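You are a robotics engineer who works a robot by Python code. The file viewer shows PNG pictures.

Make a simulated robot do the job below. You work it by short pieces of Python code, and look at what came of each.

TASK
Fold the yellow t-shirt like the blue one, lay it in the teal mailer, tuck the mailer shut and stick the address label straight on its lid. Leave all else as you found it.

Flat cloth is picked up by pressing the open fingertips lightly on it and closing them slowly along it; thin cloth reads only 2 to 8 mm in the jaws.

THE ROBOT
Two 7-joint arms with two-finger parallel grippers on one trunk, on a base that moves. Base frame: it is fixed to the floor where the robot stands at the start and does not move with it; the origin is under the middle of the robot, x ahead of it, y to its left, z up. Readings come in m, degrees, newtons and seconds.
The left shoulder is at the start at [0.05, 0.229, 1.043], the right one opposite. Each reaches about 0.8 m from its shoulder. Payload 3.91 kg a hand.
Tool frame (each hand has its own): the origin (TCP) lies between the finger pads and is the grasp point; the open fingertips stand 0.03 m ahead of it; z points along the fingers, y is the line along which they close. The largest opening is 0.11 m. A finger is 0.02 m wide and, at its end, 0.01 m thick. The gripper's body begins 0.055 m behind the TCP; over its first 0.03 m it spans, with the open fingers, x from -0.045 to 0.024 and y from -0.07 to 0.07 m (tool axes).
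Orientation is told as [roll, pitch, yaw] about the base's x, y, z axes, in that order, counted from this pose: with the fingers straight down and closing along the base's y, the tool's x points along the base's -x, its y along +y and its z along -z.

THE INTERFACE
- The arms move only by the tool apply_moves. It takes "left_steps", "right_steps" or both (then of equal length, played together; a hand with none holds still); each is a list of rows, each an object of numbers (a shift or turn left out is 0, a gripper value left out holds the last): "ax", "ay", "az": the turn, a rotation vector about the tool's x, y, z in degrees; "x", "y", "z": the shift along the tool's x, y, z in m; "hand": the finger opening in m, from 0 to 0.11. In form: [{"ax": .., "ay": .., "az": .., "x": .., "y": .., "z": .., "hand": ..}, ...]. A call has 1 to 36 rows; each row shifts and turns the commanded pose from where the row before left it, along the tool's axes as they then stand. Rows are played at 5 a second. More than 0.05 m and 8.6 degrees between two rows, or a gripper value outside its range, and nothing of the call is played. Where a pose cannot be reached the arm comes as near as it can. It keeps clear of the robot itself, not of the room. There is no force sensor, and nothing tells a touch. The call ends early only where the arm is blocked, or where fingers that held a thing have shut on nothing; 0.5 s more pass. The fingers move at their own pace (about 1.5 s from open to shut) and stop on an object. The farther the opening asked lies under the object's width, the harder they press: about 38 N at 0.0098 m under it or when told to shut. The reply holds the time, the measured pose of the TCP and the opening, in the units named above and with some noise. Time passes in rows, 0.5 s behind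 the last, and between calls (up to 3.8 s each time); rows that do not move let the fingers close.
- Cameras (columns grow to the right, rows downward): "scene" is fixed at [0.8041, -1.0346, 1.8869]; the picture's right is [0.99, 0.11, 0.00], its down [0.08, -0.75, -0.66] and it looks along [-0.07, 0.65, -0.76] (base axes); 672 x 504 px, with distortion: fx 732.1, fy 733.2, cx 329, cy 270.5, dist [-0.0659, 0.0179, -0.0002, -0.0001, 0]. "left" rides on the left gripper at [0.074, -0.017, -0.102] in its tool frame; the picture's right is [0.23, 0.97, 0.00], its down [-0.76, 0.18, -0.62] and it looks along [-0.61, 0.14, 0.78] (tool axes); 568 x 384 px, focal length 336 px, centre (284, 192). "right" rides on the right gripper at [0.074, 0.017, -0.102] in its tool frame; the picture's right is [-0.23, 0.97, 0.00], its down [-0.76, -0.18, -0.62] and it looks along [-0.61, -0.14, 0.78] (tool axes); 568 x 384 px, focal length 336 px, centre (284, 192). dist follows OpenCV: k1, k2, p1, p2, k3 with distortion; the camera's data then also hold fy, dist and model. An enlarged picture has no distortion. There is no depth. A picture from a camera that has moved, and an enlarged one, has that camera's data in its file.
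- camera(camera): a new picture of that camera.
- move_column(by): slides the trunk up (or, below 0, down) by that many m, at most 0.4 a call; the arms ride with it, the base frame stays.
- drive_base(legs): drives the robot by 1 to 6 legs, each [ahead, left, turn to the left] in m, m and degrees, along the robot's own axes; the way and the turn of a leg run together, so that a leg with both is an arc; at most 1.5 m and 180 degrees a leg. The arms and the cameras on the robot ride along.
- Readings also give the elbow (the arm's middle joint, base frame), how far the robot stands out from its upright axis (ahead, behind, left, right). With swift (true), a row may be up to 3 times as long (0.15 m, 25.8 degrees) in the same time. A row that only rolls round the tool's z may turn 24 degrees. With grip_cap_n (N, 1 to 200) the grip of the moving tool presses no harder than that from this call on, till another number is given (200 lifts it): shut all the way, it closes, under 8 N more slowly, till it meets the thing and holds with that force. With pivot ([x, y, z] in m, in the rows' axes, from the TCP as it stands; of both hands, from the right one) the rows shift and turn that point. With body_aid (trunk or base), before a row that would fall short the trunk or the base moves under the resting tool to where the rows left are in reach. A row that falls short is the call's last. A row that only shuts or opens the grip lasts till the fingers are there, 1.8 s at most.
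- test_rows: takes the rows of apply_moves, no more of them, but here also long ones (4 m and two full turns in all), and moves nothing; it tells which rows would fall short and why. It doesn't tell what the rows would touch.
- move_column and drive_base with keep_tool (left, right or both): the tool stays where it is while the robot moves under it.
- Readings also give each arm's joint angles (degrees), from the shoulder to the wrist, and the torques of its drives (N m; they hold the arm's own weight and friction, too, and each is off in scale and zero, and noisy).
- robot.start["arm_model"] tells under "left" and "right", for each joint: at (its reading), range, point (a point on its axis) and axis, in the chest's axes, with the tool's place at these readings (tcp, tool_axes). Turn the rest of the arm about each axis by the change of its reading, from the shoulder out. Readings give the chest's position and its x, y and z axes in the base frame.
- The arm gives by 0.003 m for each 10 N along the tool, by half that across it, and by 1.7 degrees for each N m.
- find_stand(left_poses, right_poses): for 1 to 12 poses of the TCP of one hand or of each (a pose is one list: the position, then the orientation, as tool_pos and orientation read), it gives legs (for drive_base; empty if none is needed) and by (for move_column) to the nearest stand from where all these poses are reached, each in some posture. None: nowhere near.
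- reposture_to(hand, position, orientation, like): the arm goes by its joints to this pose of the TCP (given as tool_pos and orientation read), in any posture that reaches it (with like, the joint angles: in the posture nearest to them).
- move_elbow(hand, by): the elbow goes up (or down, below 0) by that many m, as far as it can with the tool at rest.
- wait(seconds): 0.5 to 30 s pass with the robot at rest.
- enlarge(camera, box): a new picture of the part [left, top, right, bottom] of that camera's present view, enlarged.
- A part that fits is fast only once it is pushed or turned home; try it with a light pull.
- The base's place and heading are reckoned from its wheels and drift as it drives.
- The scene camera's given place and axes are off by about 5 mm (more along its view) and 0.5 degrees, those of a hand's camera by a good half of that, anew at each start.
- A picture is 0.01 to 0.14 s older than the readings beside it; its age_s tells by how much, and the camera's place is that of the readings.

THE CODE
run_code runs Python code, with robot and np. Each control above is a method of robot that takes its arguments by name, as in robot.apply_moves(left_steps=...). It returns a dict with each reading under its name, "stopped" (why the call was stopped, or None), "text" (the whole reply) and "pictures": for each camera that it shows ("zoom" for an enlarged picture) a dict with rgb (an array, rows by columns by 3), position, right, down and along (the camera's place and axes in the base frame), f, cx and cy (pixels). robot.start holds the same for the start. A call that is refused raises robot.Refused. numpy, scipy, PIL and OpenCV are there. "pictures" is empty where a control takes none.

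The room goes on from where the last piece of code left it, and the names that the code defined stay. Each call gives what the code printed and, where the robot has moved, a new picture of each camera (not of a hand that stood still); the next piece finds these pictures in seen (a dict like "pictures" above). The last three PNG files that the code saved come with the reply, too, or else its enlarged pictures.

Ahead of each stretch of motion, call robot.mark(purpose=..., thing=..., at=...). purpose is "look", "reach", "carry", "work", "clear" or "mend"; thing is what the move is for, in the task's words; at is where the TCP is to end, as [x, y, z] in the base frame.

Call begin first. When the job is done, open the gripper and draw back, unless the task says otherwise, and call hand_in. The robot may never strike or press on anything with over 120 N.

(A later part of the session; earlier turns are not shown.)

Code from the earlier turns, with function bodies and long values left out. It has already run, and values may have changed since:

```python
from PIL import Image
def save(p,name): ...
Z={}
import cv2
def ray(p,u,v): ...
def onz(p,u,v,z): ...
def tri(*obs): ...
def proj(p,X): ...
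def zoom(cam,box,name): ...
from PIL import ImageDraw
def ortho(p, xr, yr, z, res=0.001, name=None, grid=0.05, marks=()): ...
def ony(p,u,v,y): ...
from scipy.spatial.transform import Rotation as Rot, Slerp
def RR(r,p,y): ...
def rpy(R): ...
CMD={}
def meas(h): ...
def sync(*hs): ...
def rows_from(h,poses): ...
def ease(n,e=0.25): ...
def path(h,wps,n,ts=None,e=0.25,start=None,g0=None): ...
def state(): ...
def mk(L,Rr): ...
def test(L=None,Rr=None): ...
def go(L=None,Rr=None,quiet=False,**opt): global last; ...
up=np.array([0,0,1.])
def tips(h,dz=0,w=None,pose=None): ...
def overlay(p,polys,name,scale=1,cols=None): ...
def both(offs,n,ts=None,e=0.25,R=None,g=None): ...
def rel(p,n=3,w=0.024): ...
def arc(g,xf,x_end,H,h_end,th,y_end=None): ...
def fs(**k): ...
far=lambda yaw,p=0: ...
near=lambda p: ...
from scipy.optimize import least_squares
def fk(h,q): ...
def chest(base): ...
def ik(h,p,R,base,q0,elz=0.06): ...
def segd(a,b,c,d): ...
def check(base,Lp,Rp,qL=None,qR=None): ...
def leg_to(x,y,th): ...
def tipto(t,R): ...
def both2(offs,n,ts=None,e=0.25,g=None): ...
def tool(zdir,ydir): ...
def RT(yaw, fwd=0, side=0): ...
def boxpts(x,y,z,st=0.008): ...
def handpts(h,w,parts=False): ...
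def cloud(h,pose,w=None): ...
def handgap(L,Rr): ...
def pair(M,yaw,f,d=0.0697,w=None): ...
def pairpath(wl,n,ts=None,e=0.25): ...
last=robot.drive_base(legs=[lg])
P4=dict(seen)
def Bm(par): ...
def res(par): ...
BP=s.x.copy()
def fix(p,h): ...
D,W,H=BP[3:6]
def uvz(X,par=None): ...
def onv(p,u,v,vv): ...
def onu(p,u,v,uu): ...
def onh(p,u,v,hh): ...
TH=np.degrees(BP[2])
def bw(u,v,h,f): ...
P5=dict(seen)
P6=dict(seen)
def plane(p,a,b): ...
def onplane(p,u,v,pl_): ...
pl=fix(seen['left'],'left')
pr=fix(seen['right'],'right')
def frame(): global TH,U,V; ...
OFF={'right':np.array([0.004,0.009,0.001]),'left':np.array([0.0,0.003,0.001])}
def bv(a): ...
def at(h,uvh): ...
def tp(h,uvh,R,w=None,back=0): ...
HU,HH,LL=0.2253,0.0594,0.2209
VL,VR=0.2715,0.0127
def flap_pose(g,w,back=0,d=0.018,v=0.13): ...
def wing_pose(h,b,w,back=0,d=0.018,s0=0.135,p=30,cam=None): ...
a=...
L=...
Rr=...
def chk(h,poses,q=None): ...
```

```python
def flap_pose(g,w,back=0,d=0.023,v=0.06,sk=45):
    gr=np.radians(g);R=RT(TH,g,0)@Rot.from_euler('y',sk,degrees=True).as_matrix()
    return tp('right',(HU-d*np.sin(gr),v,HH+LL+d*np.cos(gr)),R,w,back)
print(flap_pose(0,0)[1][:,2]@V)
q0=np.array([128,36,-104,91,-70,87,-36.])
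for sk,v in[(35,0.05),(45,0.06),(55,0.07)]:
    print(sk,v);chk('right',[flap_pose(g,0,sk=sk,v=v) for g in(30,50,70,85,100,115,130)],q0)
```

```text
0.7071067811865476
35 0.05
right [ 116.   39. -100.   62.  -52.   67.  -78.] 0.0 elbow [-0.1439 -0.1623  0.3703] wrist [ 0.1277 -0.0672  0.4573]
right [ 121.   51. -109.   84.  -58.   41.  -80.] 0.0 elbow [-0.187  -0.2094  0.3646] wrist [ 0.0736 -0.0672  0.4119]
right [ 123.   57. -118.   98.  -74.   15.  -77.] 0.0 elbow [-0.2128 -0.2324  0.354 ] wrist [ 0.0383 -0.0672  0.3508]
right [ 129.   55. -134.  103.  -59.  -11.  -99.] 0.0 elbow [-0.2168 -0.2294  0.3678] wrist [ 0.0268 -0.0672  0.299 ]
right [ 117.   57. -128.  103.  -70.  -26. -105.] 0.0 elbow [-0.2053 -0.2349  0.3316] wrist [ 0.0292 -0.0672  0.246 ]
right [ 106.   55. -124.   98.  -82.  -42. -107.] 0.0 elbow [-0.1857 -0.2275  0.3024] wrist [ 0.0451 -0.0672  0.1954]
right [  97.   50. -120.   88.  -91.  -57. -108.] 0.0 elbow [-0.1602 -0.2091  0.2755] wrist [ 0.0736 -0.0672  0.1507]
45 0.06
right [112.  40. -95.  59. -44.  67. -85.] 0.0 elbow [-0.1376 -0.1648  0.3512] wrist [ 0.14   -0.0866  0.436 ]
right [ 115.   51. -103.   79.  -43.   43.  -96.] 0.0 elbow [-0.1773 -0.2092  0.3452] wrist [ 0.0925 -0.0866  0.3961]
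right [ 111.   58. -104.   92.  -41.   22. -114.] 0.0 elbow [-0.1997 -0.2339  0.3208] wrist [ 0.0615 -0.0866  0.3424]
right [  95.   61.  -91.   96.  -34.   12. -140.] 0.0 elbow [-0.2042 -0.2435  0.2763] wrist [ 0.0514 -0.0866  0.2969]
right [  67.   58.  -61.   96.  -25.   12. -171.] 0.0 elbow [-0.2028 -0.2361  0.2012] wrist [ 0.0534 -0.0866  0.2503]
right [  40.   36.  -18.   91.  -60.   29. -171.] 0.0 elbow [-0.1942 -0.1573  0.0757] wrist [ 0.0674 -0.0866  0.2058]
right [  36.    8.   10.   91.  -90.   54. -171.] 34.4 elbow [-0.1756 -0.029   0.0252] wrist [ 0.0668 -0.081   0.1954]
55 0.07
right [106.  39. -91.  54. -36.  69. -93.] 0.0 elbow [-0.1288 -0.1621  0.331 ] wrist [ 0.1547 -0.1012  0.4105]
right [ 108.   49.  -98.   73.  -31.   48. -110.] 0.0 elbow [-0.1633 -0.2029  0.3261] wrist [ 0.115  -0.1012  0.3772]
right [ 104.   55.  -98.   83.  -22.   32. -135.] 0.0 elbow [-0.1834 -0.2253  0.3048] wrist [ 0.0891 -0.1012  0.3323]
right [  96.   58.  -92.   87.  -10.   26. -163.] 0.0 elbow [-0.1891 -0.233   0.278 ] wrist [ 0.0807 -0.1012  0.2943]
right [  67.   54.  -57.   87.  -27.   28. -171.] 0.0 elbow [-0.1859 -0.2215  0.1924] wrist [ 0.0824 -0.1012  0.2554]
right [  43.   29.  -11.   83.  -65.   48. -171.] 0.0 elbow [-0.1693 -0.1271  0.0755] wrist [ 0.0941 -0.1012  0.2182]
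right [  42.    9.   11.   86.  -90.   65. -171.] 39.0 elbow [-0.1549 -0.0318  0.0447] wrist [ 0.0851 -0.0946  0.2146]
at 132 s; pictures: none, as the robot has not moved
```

```python
def flap_pose(g,w,back=0,d=0.021,v=0.06,sk=33):
    gr=np.radians(g);R=RT(TH,g,0)@Rot.from_euler('y',sk,degrees=True).as_matrix()
    return tp('right',(HU-d*np.sin(gr),v,HH+LL+d*np.cos(gr)),R,w,back)
L=[x[0] for x in a];Rr=[x[1] for x in a]
L+=path('left',[tp('left',(0.06,0.25,0.15),RT(TH,12,-18),0.03),wing_pose('left',40,0.07,back=0.075)],18,start=L[-1][:2],g0=0.021,ts=[0.3,1],e=0.12)
Rr+=path('right',[tp('right',(0.06,0.06,0.19),RT(TH,12,10),0.03),tp('right',(0.13,0.035,0.315),RT(TH,22,24),0.05),flap_pose(28,0.064,back=0.05)],18,start=Rr[-1][:2],g0=0.021,ts=[0.3,0.75,1],e=0.12)
ext=[flap_pose(28,0.064)]+[flap_pose(g,0.004) for g in(40,55,70,85,100,115,128)]
test(L+[L[-1]]*8,Rr+ext)
robot.mark(purpose='clear',thing='yellow t-shirt',at=list(Rr[7][0]))
go(L[:8],Rr[:8],quiet=True)
robot.mark(purpose='reach',thing="mailer's tuck flap",at=list(flap_pose(28,0)[0]))
go(L[8:],Rr[8:]);
z=zoom('scene',[330,290,510,480],'s');ortho(z,(0.70,1.03),(-0.54,-0.17),0.805,0.0005,'o1.png');
```

```text
left_steps 34 max step 0.0212 4.6
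right_steps 34 max step 0.05 15.0
every row is in reach
left [ 0.8678 -0.1319  1.0287] [0.0, -59.9, -39.6] w 0.0687 err mm [-0.4 -0.3 -0.7] deg 0.1
   q [108.0, 48.5, -99.4, 97.6, 104.9, -32.8, -3.0] tq [14.14, -0.47, 6.5, 0.88, 0.02, 0.92, 0.08] elb [0.4931, 0.142, 1.1059]
right [ 0.9601 -0.4531  1.1404] [32.1, 28.8, -62.9] w 0.0643 err mm [-0.1 -0.3 -0.2] deg 0.3
   q [114.7, 38.9, -86.9, 58.8, -61.3, 79.1, -73.1] tq [12.89, -2.75, 5.53, 0.09, 0.2, -0.74, -0.07] elb [0.6679, -0.696, 1.1489]
t 138.2 base [0.3198, -0.3464, 10.7] chest [0.3186, -0.3465, 1.0413] stopped None
at 138 s; pictures: scene, right, left, z_s.png, o1.png
```

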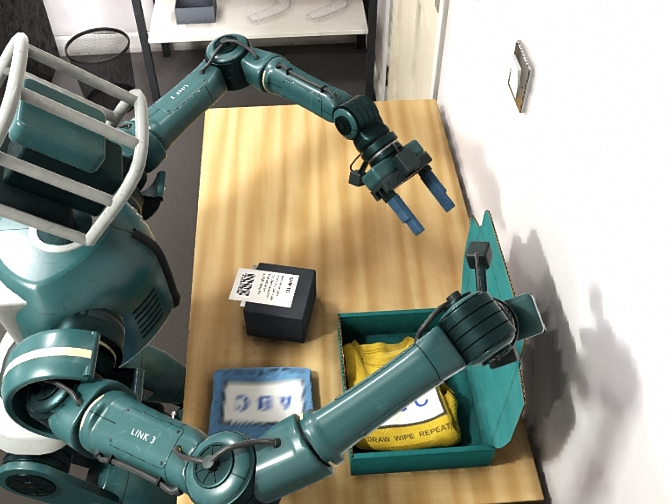

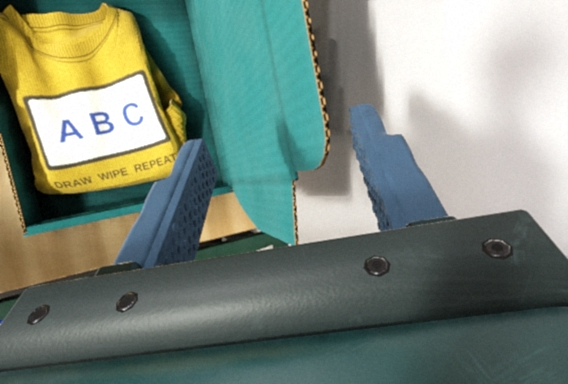

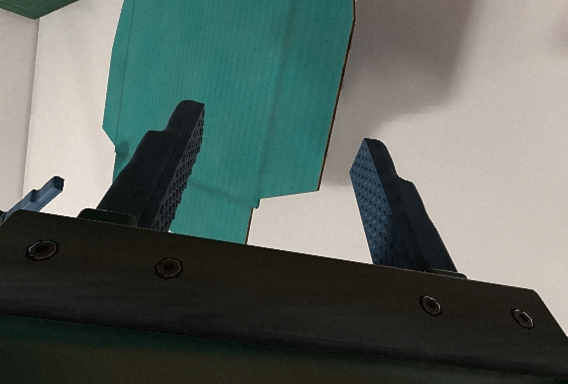

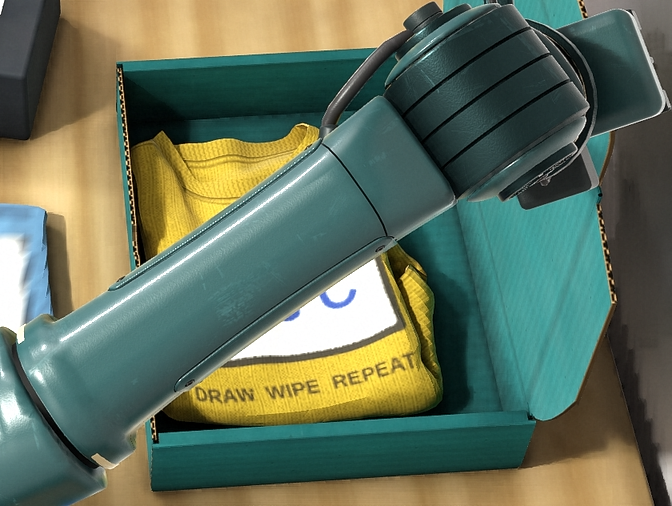

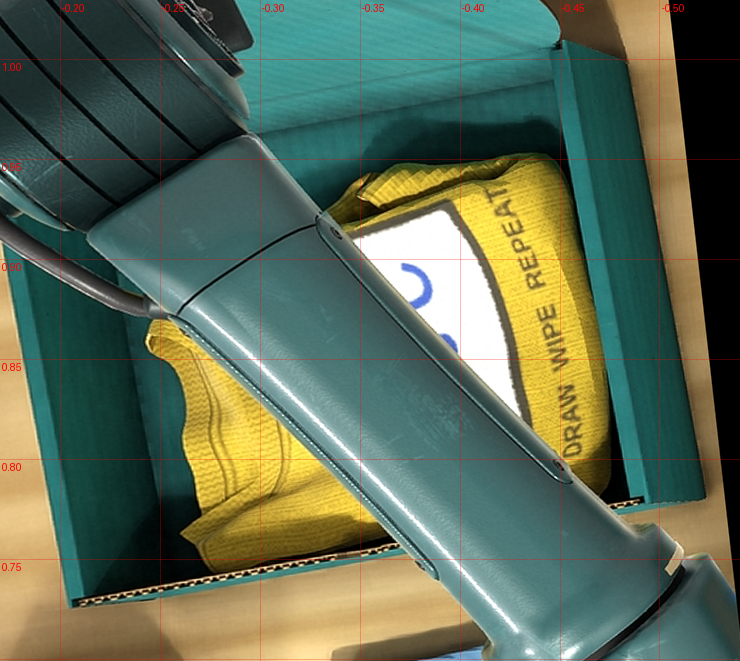

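```python
P7=dict(seen)
def orthob(p,h,name,ur=(-0.03,0.26),vr=(-0.03,0.32),res=0.0005,off=(0,0)):
    us=np.arange(ur[1],ur[0],-res);vs=np.arange(vr[1],vr[0],-res);A,B_=np.meshgrid(us,vs,indexing='ij')
    o=Bm(BP)(off[0],off[1],h);P=o+A.ravel()[:,None]*U+B_.ravel()[:,None]*V
    uv=proj(p,P).astype(np.float32)
    I=Image.fromarray(cv2.remap(p['rgb'],uv[:,0].reshape(A.shape),uv[:,1].reshape(A.shape),cv2.INTER_CUBIC));d=ImageDraw.Draw(I,'RGBA')
    f=lambda u,v:((vr[1]-v)/res,(ur[1]-u)/res)
    for u in np.arange(0,ur[1],0.05):d.line([f(u,vr[0]),f(u,vr[1])],fill=(255,0,0,80));d.text(f(u,vr[1]),f'{u:.2f}',fill='red')
    for v in np.arange(0,vr[1],0.05):d.line([f(ur[0],v),f(ur[1],v)],fill=(255,0,0,80));d.text(f(ur[1],v),f'{v:.2f}',fill='red')
    I.save(name)
zr=zoom('right',[0,0,250,240],'a')
orthob(fix(zr,'right'),0.025,'o1.png',off=OFF['right'][:2])
def lidmodel(h=None,th=0,bL=0,bR=0,g=0):
    o=OFF[h] if h else np.zeros(3);B=Bm(BP);t=np.radians(th)
    def lid(s,v,n=0): return B(*(np.array([HU-s*np.sin(t)-n*np.cos(t),v,HH+s*np.cos(t)-n*np.sin(t)])+o))
    out=[np.array([lid(0,VR),lid(LL,VR),lid(LL,VL),lid(0,VL),lid(0,VR)])]
    for v0,sg,b in((VL,1,bL),(VR,-1,bR)):
        c,s_=np.cos(np.radians(b)),np.sin(np.radians(b))
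        out.append(np.array([lid(s,v0+sg*w*c,w*s_) for s,w in[(LL-0.004,0),(LL-0.0234,0.049),(0.065,0.049),(0.02,0.025),(0.004,0)]]))
    c,s_=np.cos(np.radians(g)),np.sin(np.radians(g))
    out.append(np.array([lid(LL+w*c,v,w*s_) for v,w in[(VR,0),(0.016,0.032),(0.025,0.045),(W-0.025,0.045),(W-0.016,0.032),(VL,0)]]))
    out.append(np.array([B(*(np.array(x)+o)) for x in[(0,0,H),(D,0,H),(D,W,H),(0,W,H),(0,0,H)]]))
    return out
overlay(fix(P7['right'],'right'),[l for l in lidmodel('right')][:4],'ov_right.png',2)
overlay(fix(P7['left'],'left'),lidmodel('left')[:4],'ov_left.png',2)
```

```text
at 138 s; pictures: o1.png, ov_right.png, ov_left.png
```

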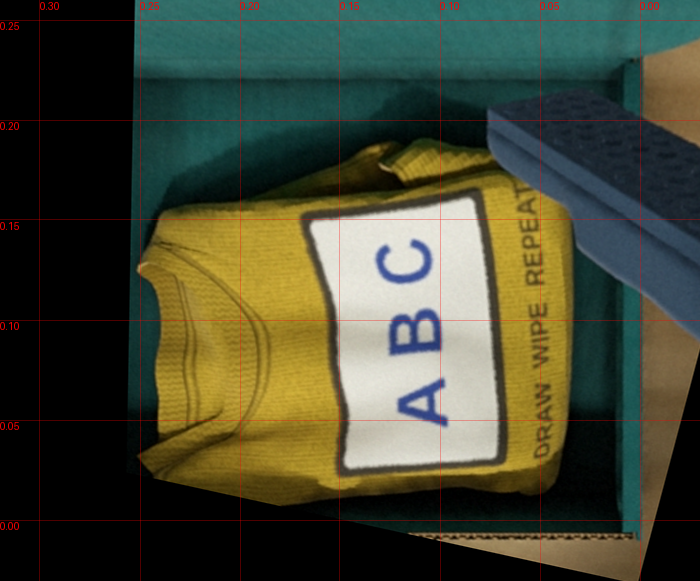

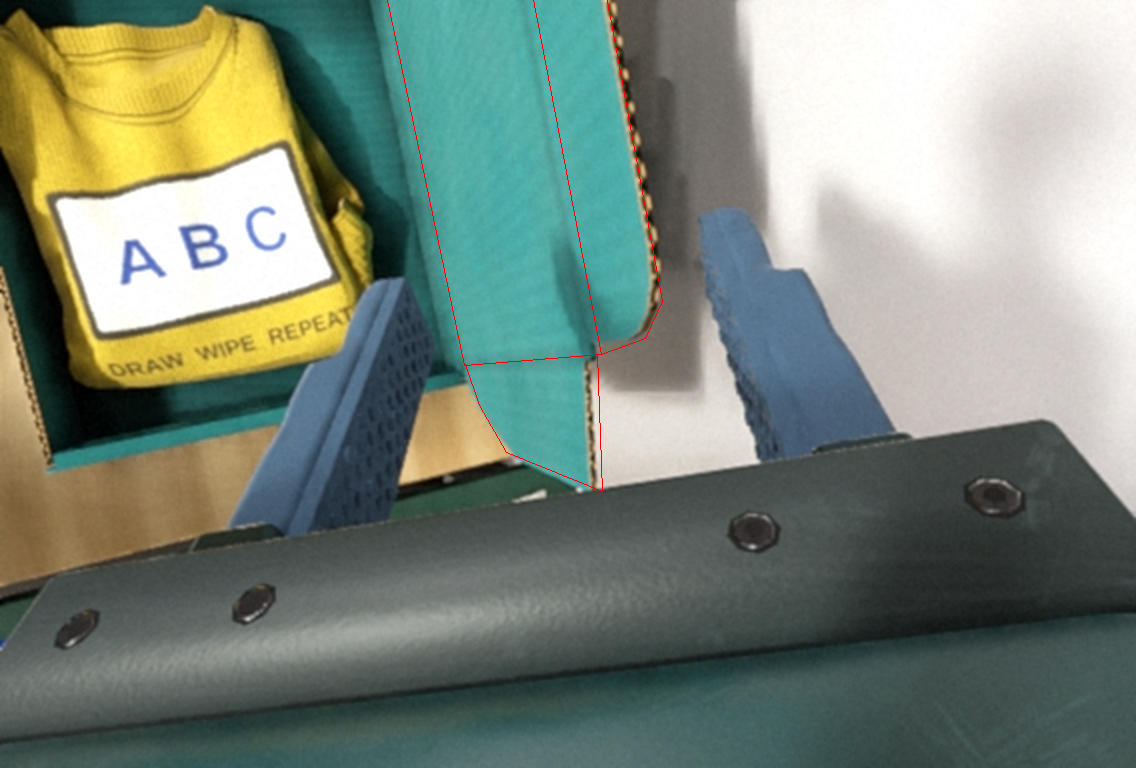

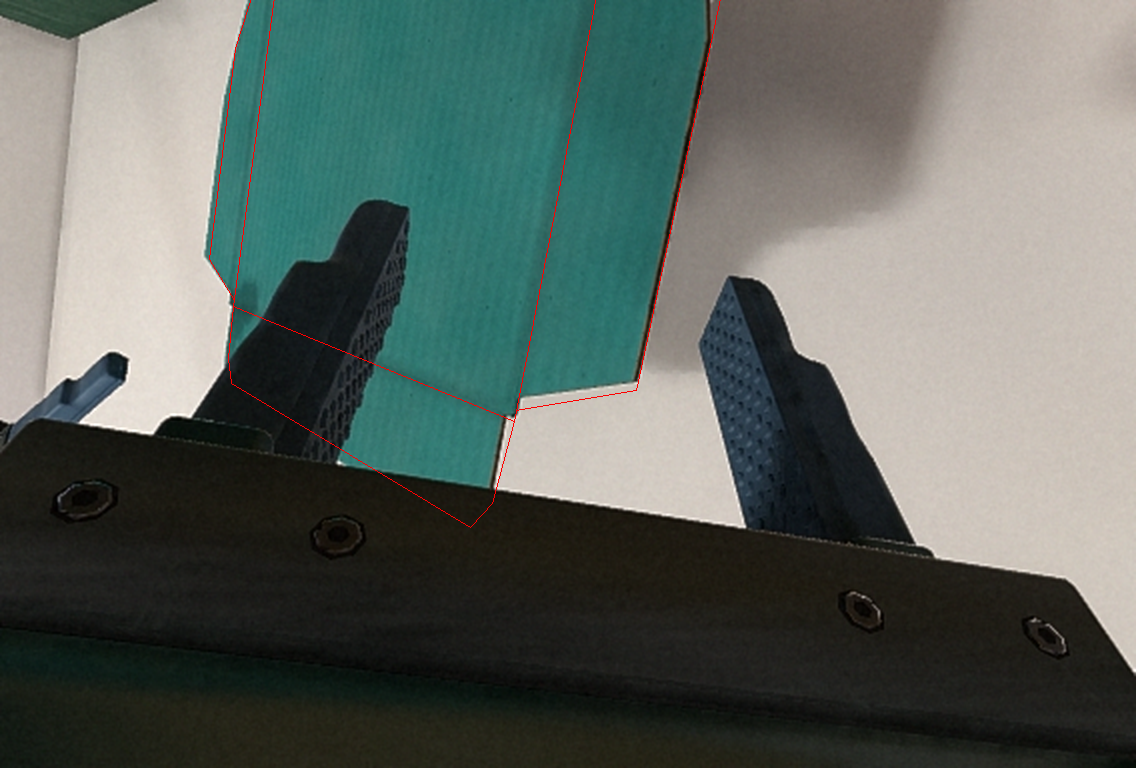

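```python
z=zoom('scene',[325,320,405,400],'s')
B=Bm(BP)
overlay(z,[np.array([B(u,v,h) for v in(0.12,0.27)]) for u,h in[(0.003,0.059),(0.006,0.035),(0.006,0.012),(0.02,0.03)]],'ov_s.png',2,['white','red','blue','green'])
```

```text
at 138 s; pictures: z_s.png, ov_s.png
```

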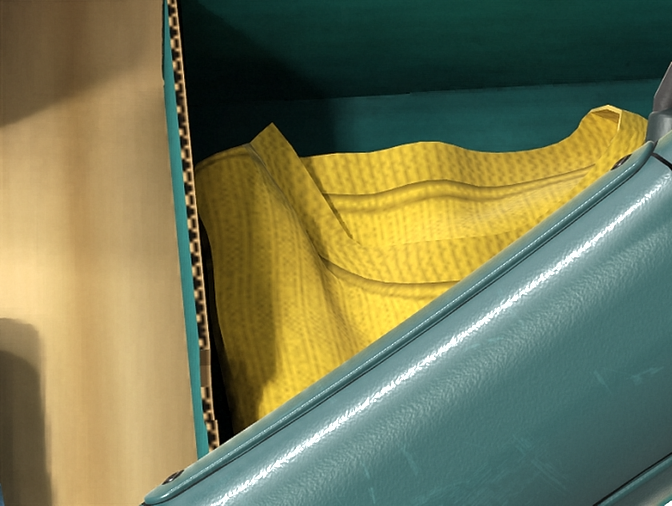

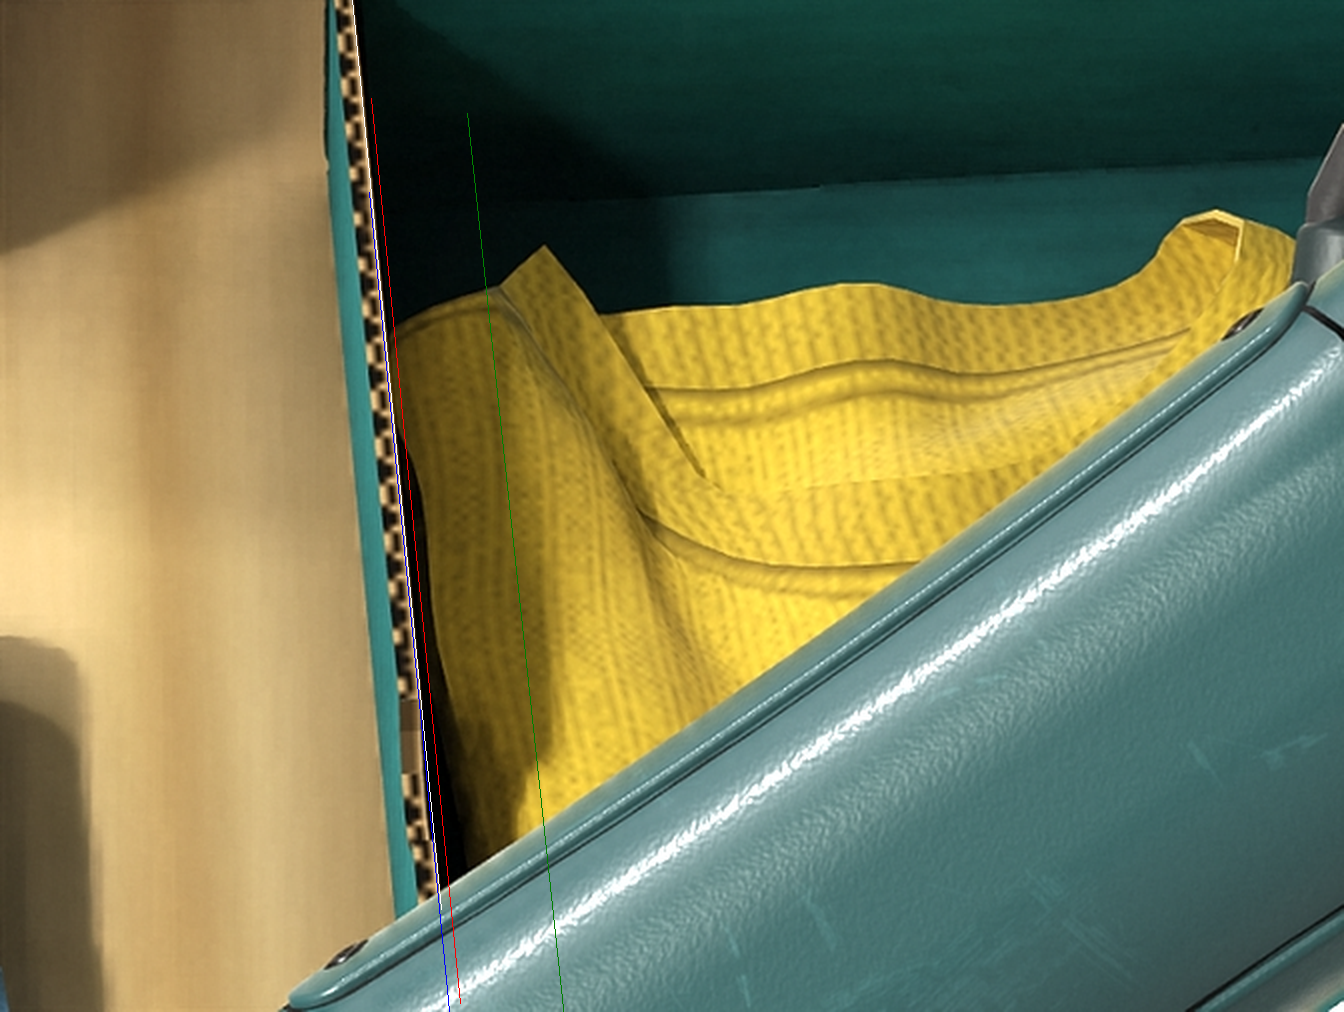

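```python
Rr=path('right',[flap_pose(28,0.062)],5,e=0.3)
Rr+=[flap_pose(g,w) for g,w in[(29,0.05),(31,0.038),(34,0.026),(38,0.014),(43,0.002)]]
Rr+=[flap_pose(g,0.002) for g in(49,56,63,70,77,84,91,98,105,112,118,123,125)]
test(None,Rr)
robot.mark(purpose='work',thing="mailer's tuck flap",at=list(Rr[-1][0]))
go(None,Rr);
z=zoom('scene',[400,190,560,470],'s');overlay(z,lidmodel(g=125),'ov_s.png',2)
```

```text
right_steps 23 max step 0.0126 7.0
every row is in reach
left [ 0.8675 -0.132   1.0287] [0.1, -59.9, -39.7] w 0.0687 err mm [-0.7 -0.4 -0.7] deg 0.1
   q [108.0, 48.5, -99.4, 97.7, 104.8, -32.7, -3.0] tq [13.63, -0.94, 6.72, 0.74, 0.08, 0.93, 0.08] elb [0.4929, 0.142, 1.107]
right [ 0.9593 -0.4255  1.036 ] [120.0, -18.3, -51.4] w 0.0037 err mm [ 0.5 -0.1 -0.3] deg 0.4
   q [41.3, 41.0, -34.9, 92.6, -160.7, -14.8, -71.8] tq [11.42, 2.92, 6.23, 3.9, -0.07, -0.97, -0.2] elb [0.6141, -0.7229, 0.8711]
t 143.3 base [0.3198, -0.3464, 10.7] chest [0.3187, -0.3463, 1.0418] stopped None
at 144 s; pictures: scene, right, z_s.png, ov_s.png
```

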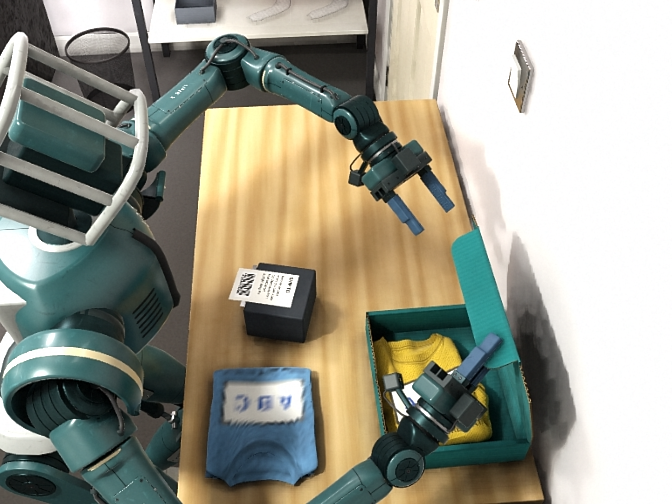

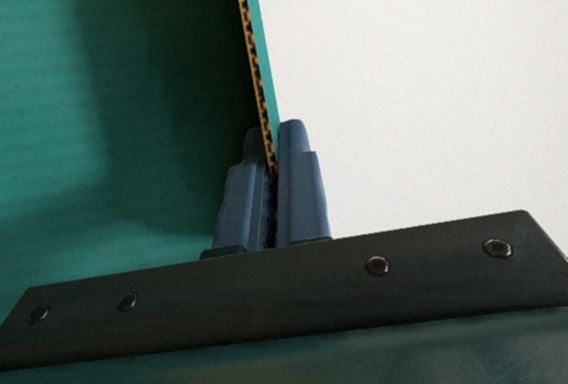

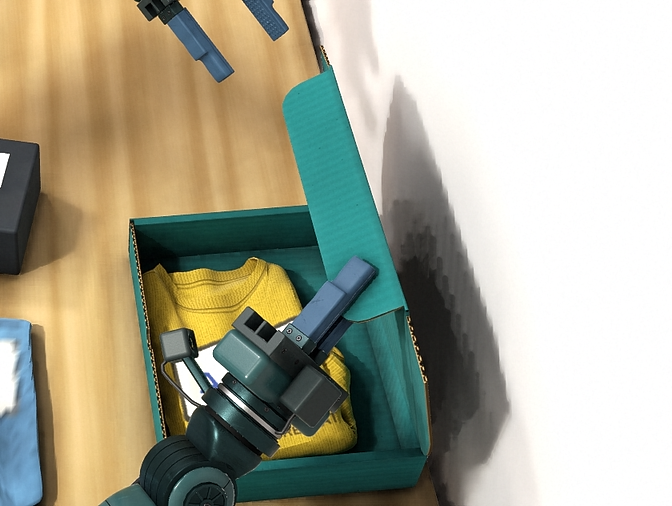

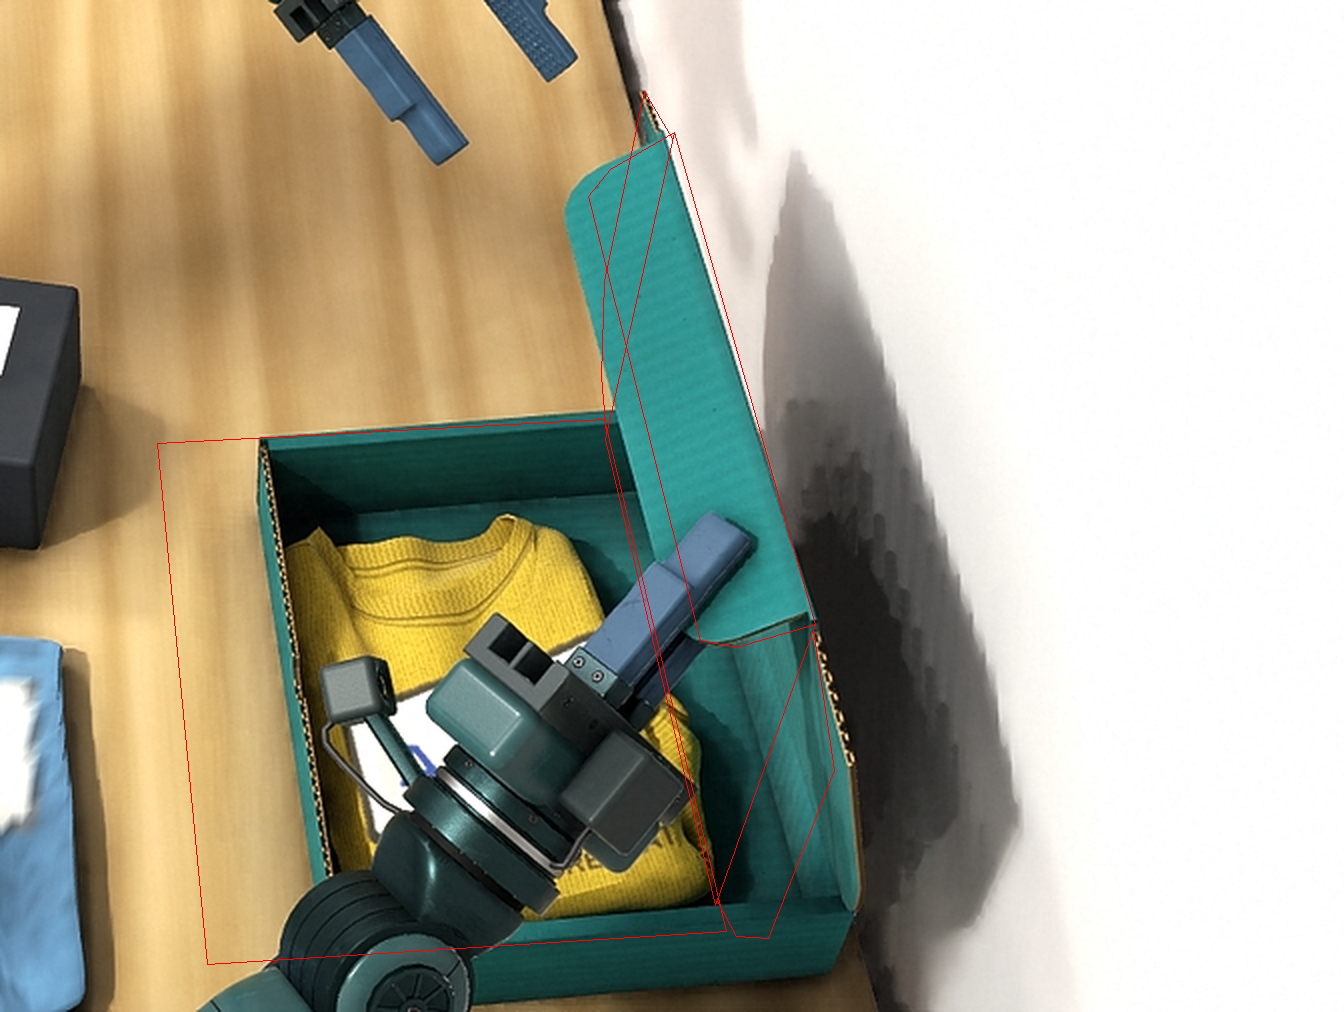

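```python
P8=dict(seen);BP0=BP.copy()
zoom('scene',[350,290,430,350],'c1');zoom('scene',[480,400,560,480],'c3');zoom('scene',[360,430,440,490],'c2');
# the green crate beside the table
pa=fix(P4['right'],'right');pb=fix(P6['right'],'right')
print('crate corner',tri((pa,418,134),(pb,343,136)))
print('blue thing corner',tri((fix(P4['left'],'left'),144,214),(pa,208,238)))
```

```text
crate corner (array([ 0.9571, -0.4525,  0.9346]), [0.0019, 0.0019])
blue thing corner (array([ 0.7735, -0.5766,  0.8104]), [0.015, 0.015])
at 144 s; pictures: z_c1.png, z_c3.png, z_c2.png
```

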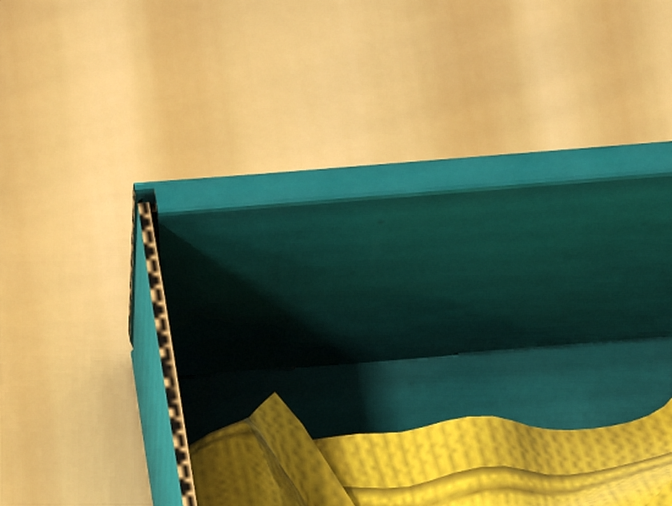

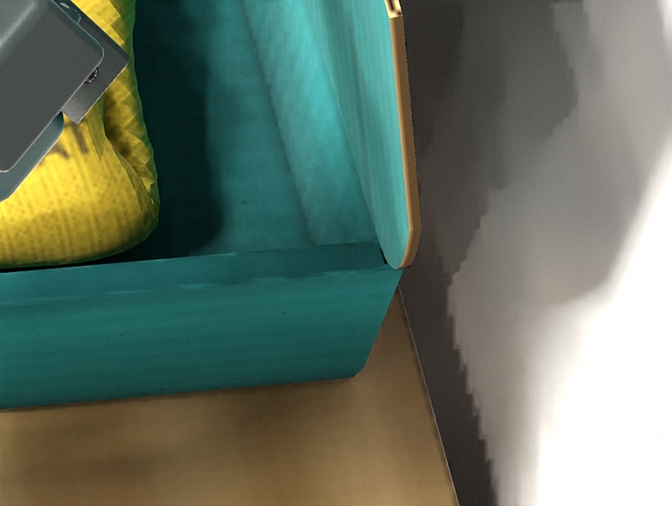

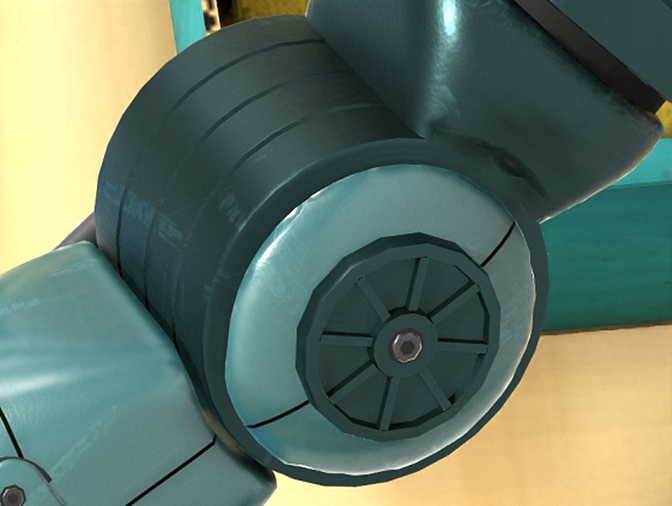

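```python
print('grey cloth corner',tri((fix(P4['right'],'right'),413,150),(fix(P5['right'],'right'),447,191)))
print('green corner',tri((fix(P4['right'],'right'),424,131),(fix(P5['right'],'right'),457,168)))
def fitbox(obs,p0=None):
    p0=BP[:3] if p0 is None else p0
    def r(p): return np.concatenate([(proj(c,Bm(p)(*X))[0]-uv)/c['f']*1500 for c,uv,X in obs])
    s=least_squares(r,p0);print('fit',s.x,np.degrees(s.x[2]),'res',np.round(s.fun,1));return s.x
p=fitbox([(Z['c1'],(134,184),(0,W,H)),(Z['c3'],(355,376),(D,0,0)),(Z['c3'],(402,272),(D,0,H))])
print('moved by (u,v)',uvz(Bm(p)(D/2,W/2,0),BP0)[:2]-[D/2,W/2])
BP[:3]=p;frame()
z=Z['s']
best=least_squares(lambda a:np.r_[proj(z,lidmodel(th=a[0],g=a[1])[0][1])[0]-[405,307],proj(z,lidmodel(th=a[0],g=a[1])[0][2])[0]-[332,69],proj(z,lidmodel(th=a[0],g=a[1])[3][3])[0]-[284,104]],[14,108])
print(best.x,best.fun)
overlay(z,lidmodel(th=best.x[0],g=best.x[1]),'ov_s.png',2)
```

```text
grey cloth corner (array([ 1.075 , -0.5474,  0.7797]), [0.0007, 0.0007])
green corner (array([ 1.0812, -0.5189,  0.7854]), [0.0045, 0.0045])
fit [ 0.8373 -0.5009  0.2045] 11.717237365824007 res [ 0.   0.  -0.1  0.6  0.  -0.6]
moved by (u,v) [0.055  0.0029]
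[ 14.951  109.9325] [ 0.6374  5.6254 -3.0062 -0.3439  3.0193 -2.6588]
at 144 s; pictures: ov_s.png
```

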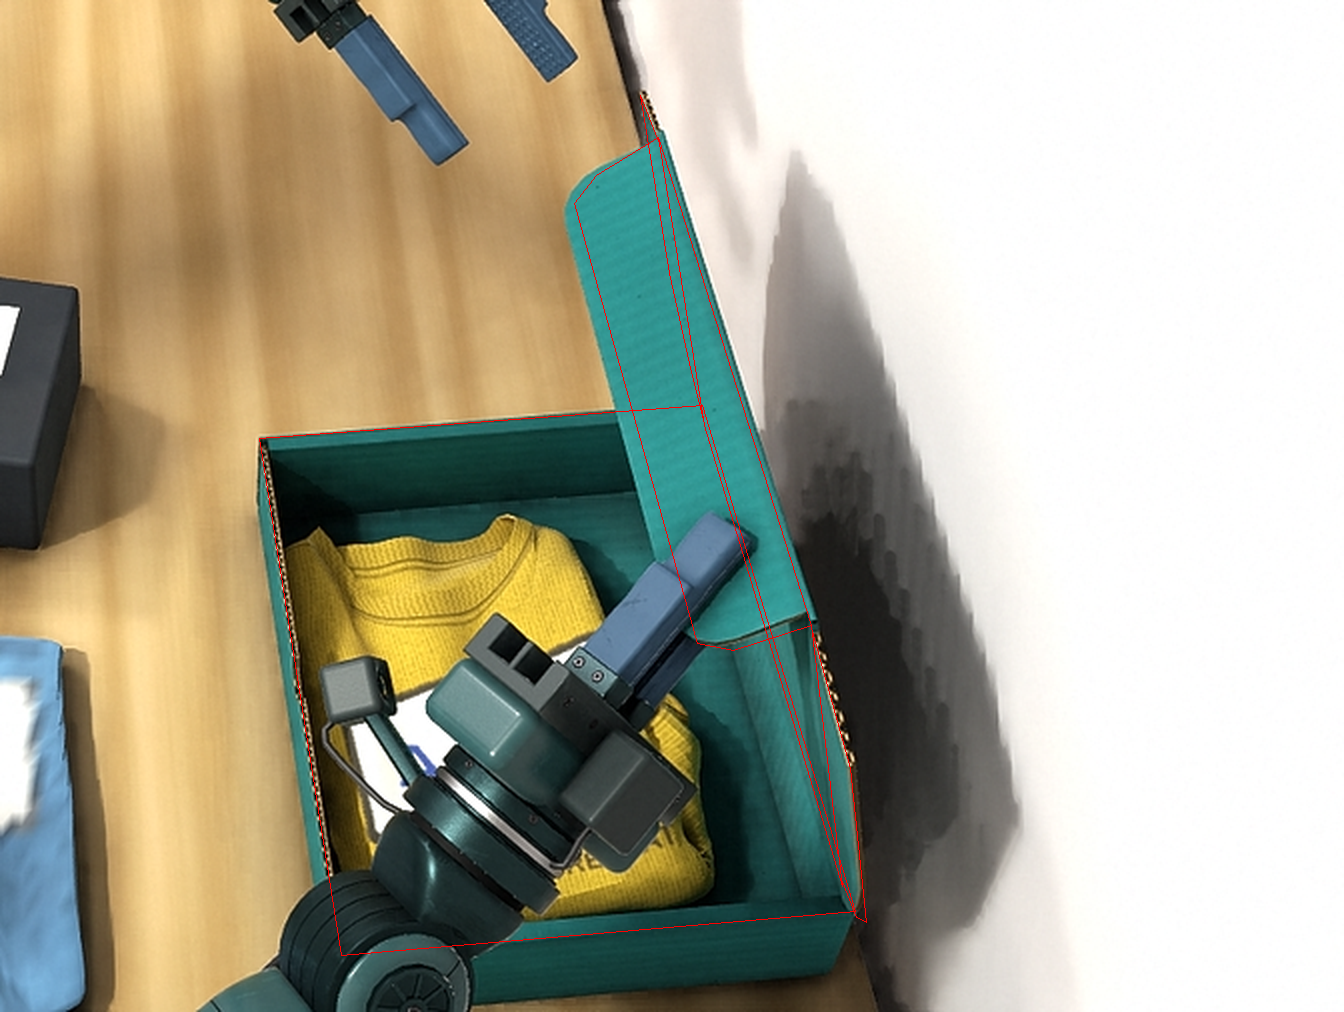

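```python
Rw=RR(0,-15,TH)
wl=lambda h,w:tp('left',(0.08,W-0.004,h),Rw,w)
L=path('left',[tp('left',(0.065,0.305,0.14),RR(0,-28,TH-12),0.04),wl(0.085,0.032),wl(0.042,0.032)],16,ts=[0.55,0.8,1],e=0.2)
print(handgap(L,[CMD['right']+(0.004,)]*len(L)))
test(L)
robot.mark(purpose='mend',thing='teal mailer',at=list(L[-1][0]))
go(L);
```

```text
[0.231, 0.225, 0.218, 0.211, 0.205, 0.195, 0.18, 0.167, 0.155, 0.144, 0.132, 0.125, 0.124, 0.124, 0.124, 0.124]
left_steps 16 max step 0.021 6.67
every row is in reach
left [ 0.85   -0.2096  0.8523] [-0.1, -15.0, 11.6] w 0.0316 err mm [-0.5 -0.7 -1.2] deg 0.2
   q [107.5, 12.7, -116.5, 81.7, 96.6, -64.9, 68.0] tq [15.95, 1.22, 5.13, -0.31, -0.24, 0.18, 0.12] elb [0.6071, -0.0081, 1.125]
right [ 0.9593 -0.4254  1.036 ] [120.0, -18.2, -51.4] w 0.0034 err mm [ 0.5  0.  -0.3] deg 0.4
   q [41.3, 41.0, -34.8, 92.7, -160.7, -14.6, -71.8] tq [11.33, 3.11, 6.26, 4.19, 0.01, -0.92, -0.21] elb [0.6141, -0.7229, 0.8711]
t 147.4 base [0.3198, -0.3464, 10.7] chest [0.3187, -0.3464, 1.0415] stopped None
at 147 s; pictures: scene, left
```

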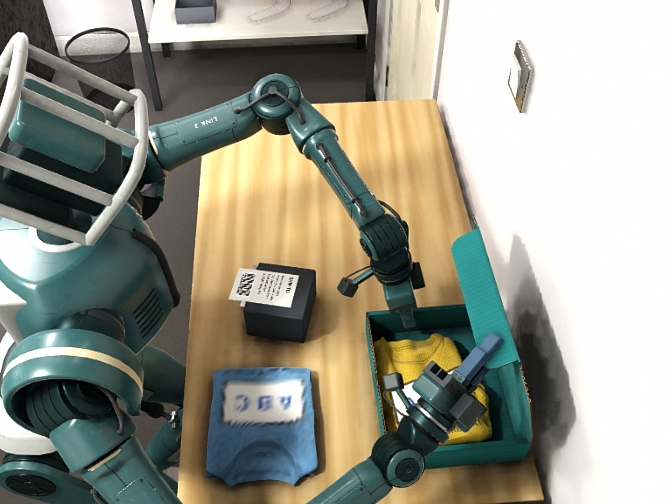

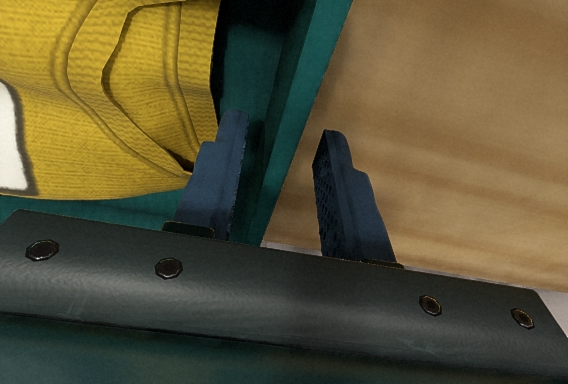

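```python
pL,Rl=CMD['left'];pR,Rg=CMD['right']
BPm=BP.copy();BP[:3]=BP0[:3];frame()
Rw0=RR(0,-15,TH);tgt=tp('left',(0.08,W-0.004,0.042),Rw0,0.003)
L=[(pL,Rl,0.018),(pL,Rl,0.003),(pL,Rl,0.003)]+path('left',[tgt],9,g0=0.003)
Rr=[(pR,Rg,None)]*3+path('right',[(pR+0.004*up,Rg,None)],9)
robot.mark(purpose='mend',thing='teal mailer',at=list(tgt[0]))
go(L,Rr);
z=zoom('scene',[320,190,560,490],'s');overlay(z,lidmodel(g=122),'ov_s.png',2)
```

```text
left [ 0.7995 -0.2203  0.8531] [-0.1, -14.9, 11.0] w 0.0088 err mm [-0.4 -0.2 -0.4] deg 0.6
   q [110.6, 15.8, -116.7, 95.1, 93.6, -64.6, 77.6] tq [14.98, 0.3, 5.21, 0.79, -0.17, -0.01, -0.24] elb [0.5962, 0.0059, 1.1399]
right [ 0.9587 -0.425   1.0404] [120.1, -18.3, -51.3] w 0.0034 err mm [-0.1  0.4  0.1] deg 0.4
   q [45.1, 44.3, -41.1, 92.9, -143.5, -16.3, -85.3] tq [10.71, 3.89, 6.91, 2.69, -0.03, -0.69, -0.17] elb [0.6179, -0.7339, 0.889]
t 150.7 base [0.3198, -0.3464, 10.7] chest [0.3187, -0.3464, 1.0416] stopped None
at 151 s; pictures: scene, right, left, z_s.png, ov_s.png
```

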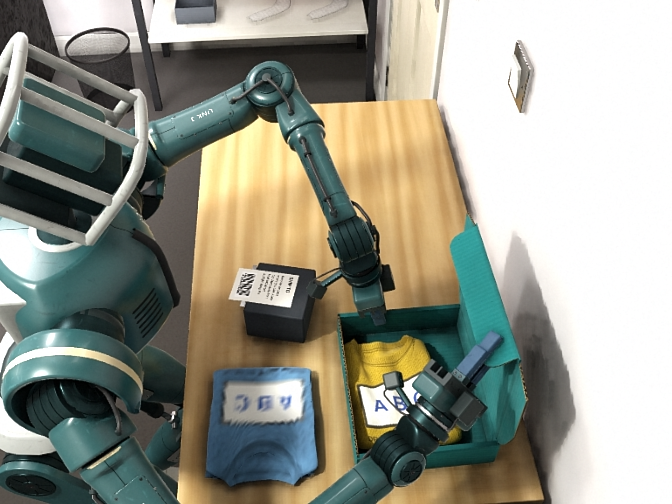

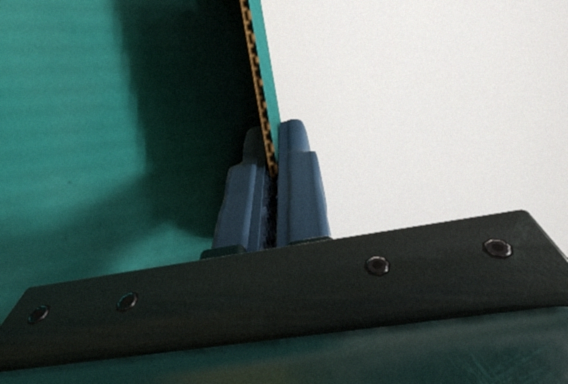

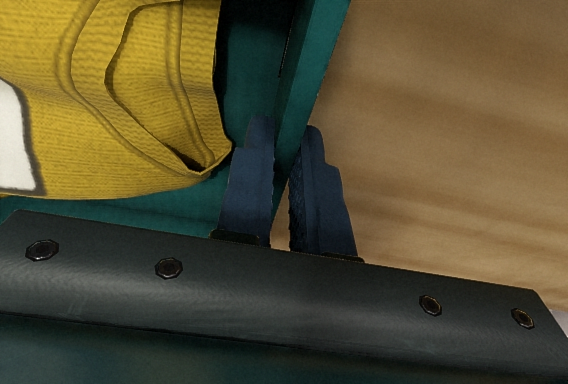

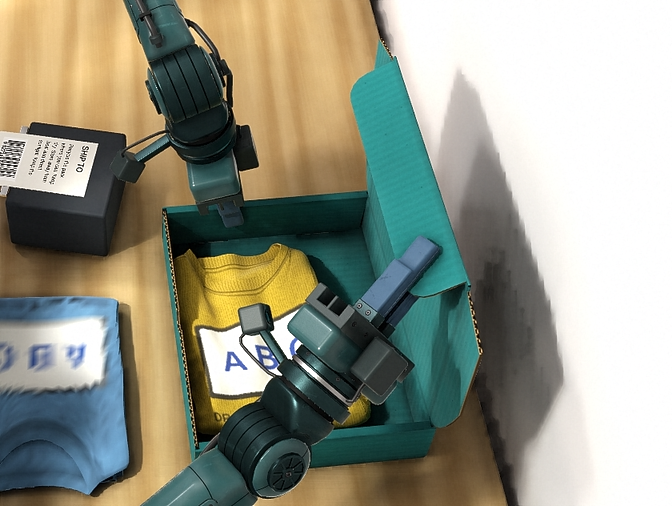

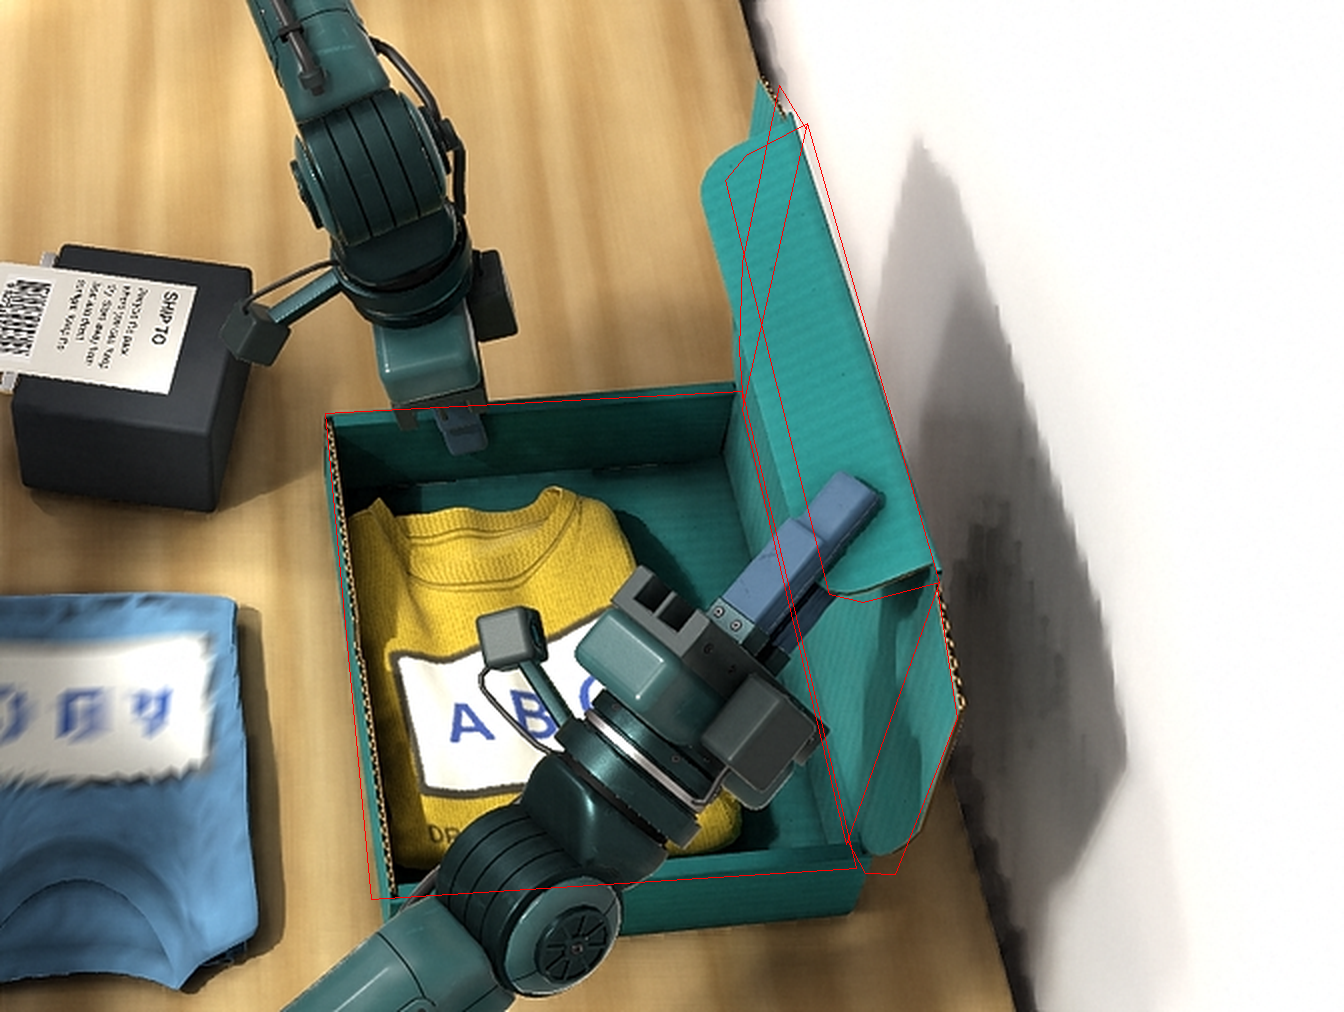

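```python
def fp(g,w,back=0):
    p,R,w=flap_pose(g,w,back);return (p+0.004*up,R,w)
Rr=[fp(121,0.014),fp(115,0.024,0.002),fp(108,0.034,0.005),fp(101,0.044,0.010),fp(94,0.054,0.018),fp(87,0.06,0.028),fp(81,0.064,0.04),fp(77,0.066,0.05),fp(75,0.066,0.055)]
test(None,Rr)
robot.mark(purpose='clear',thing="mailer's tuck flap",at=list(Rr[-1][0]))
go(None,Rr);
z=zoom('scene',[320,190,560,490],'s')
```

```text
right_steps 9 max step 0.0143 7.0
every row is in reach
left [ 0.7995 -0.2201  0.8528] [0.0, -15.0, 10.5] w 0.0088 err mm [-0.4 -0.  -0.7] deg 0.1
   q [110.6, 15.9, -116.7, 95.3, 93.4, -64.5, 77.4] tq [15.37, 1.11, 5.76, 0.24, -0.24, 0.19, -0.03] elb [0.596, 0.0071, 1.1399]
right [ 0.9141 -0.4643  1.0901] [77.2, 8.4, -47.5] w 0.0666 err mm [ 0.4 -0.2 -0.6] deg 0.3
   q [62.3, 58.7, -36.8, 109.6, -107.1, 45.1, -70.6] tq [9.81, 1.96, 6.72, 0.92, -0.24, -1.09, -0.12] elb [0.613, -0.7879, 0.976]
t 153.0 base [0.3198, -0.3464, 10.7] chest [0.3188, -0.3464, 1.0413] stopped None
at 153 s; pictures: scene, right, z_s.png
```

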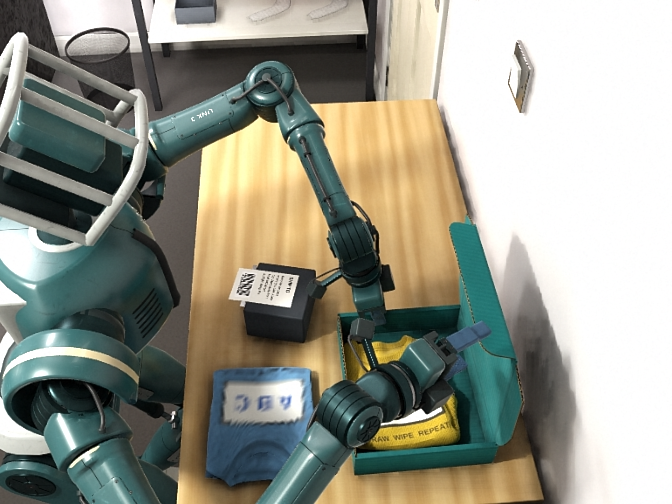

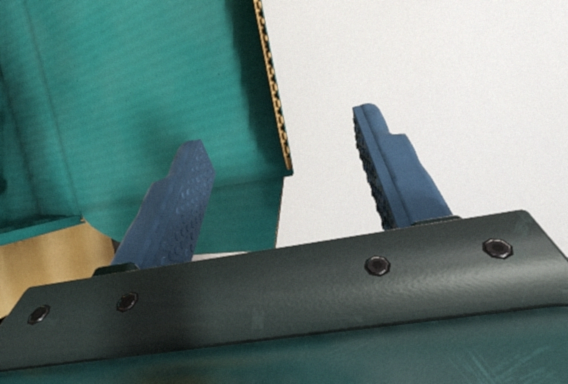

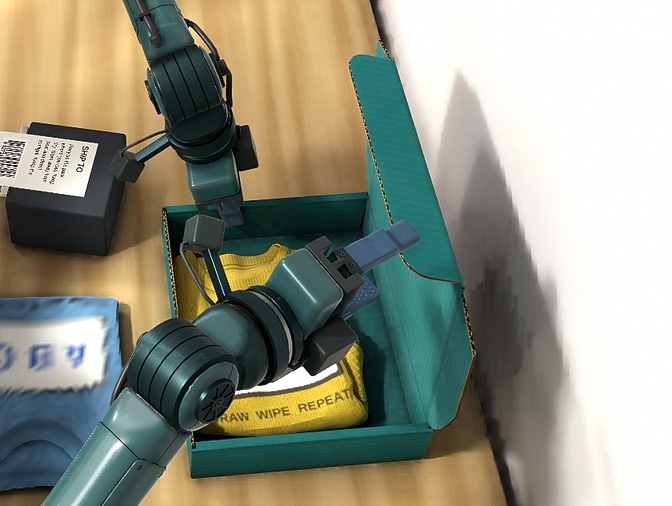

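```python
P9=dict(seen)
zoom('scene',[440,205,500,265],'a');zoom('scene',[470,335,540,405],'b2');zoom('scene',[335,430,515,490],'c2');
```

```text
at 153 s; pictures: z_a.png, z_b2.png, z_c2.png
```

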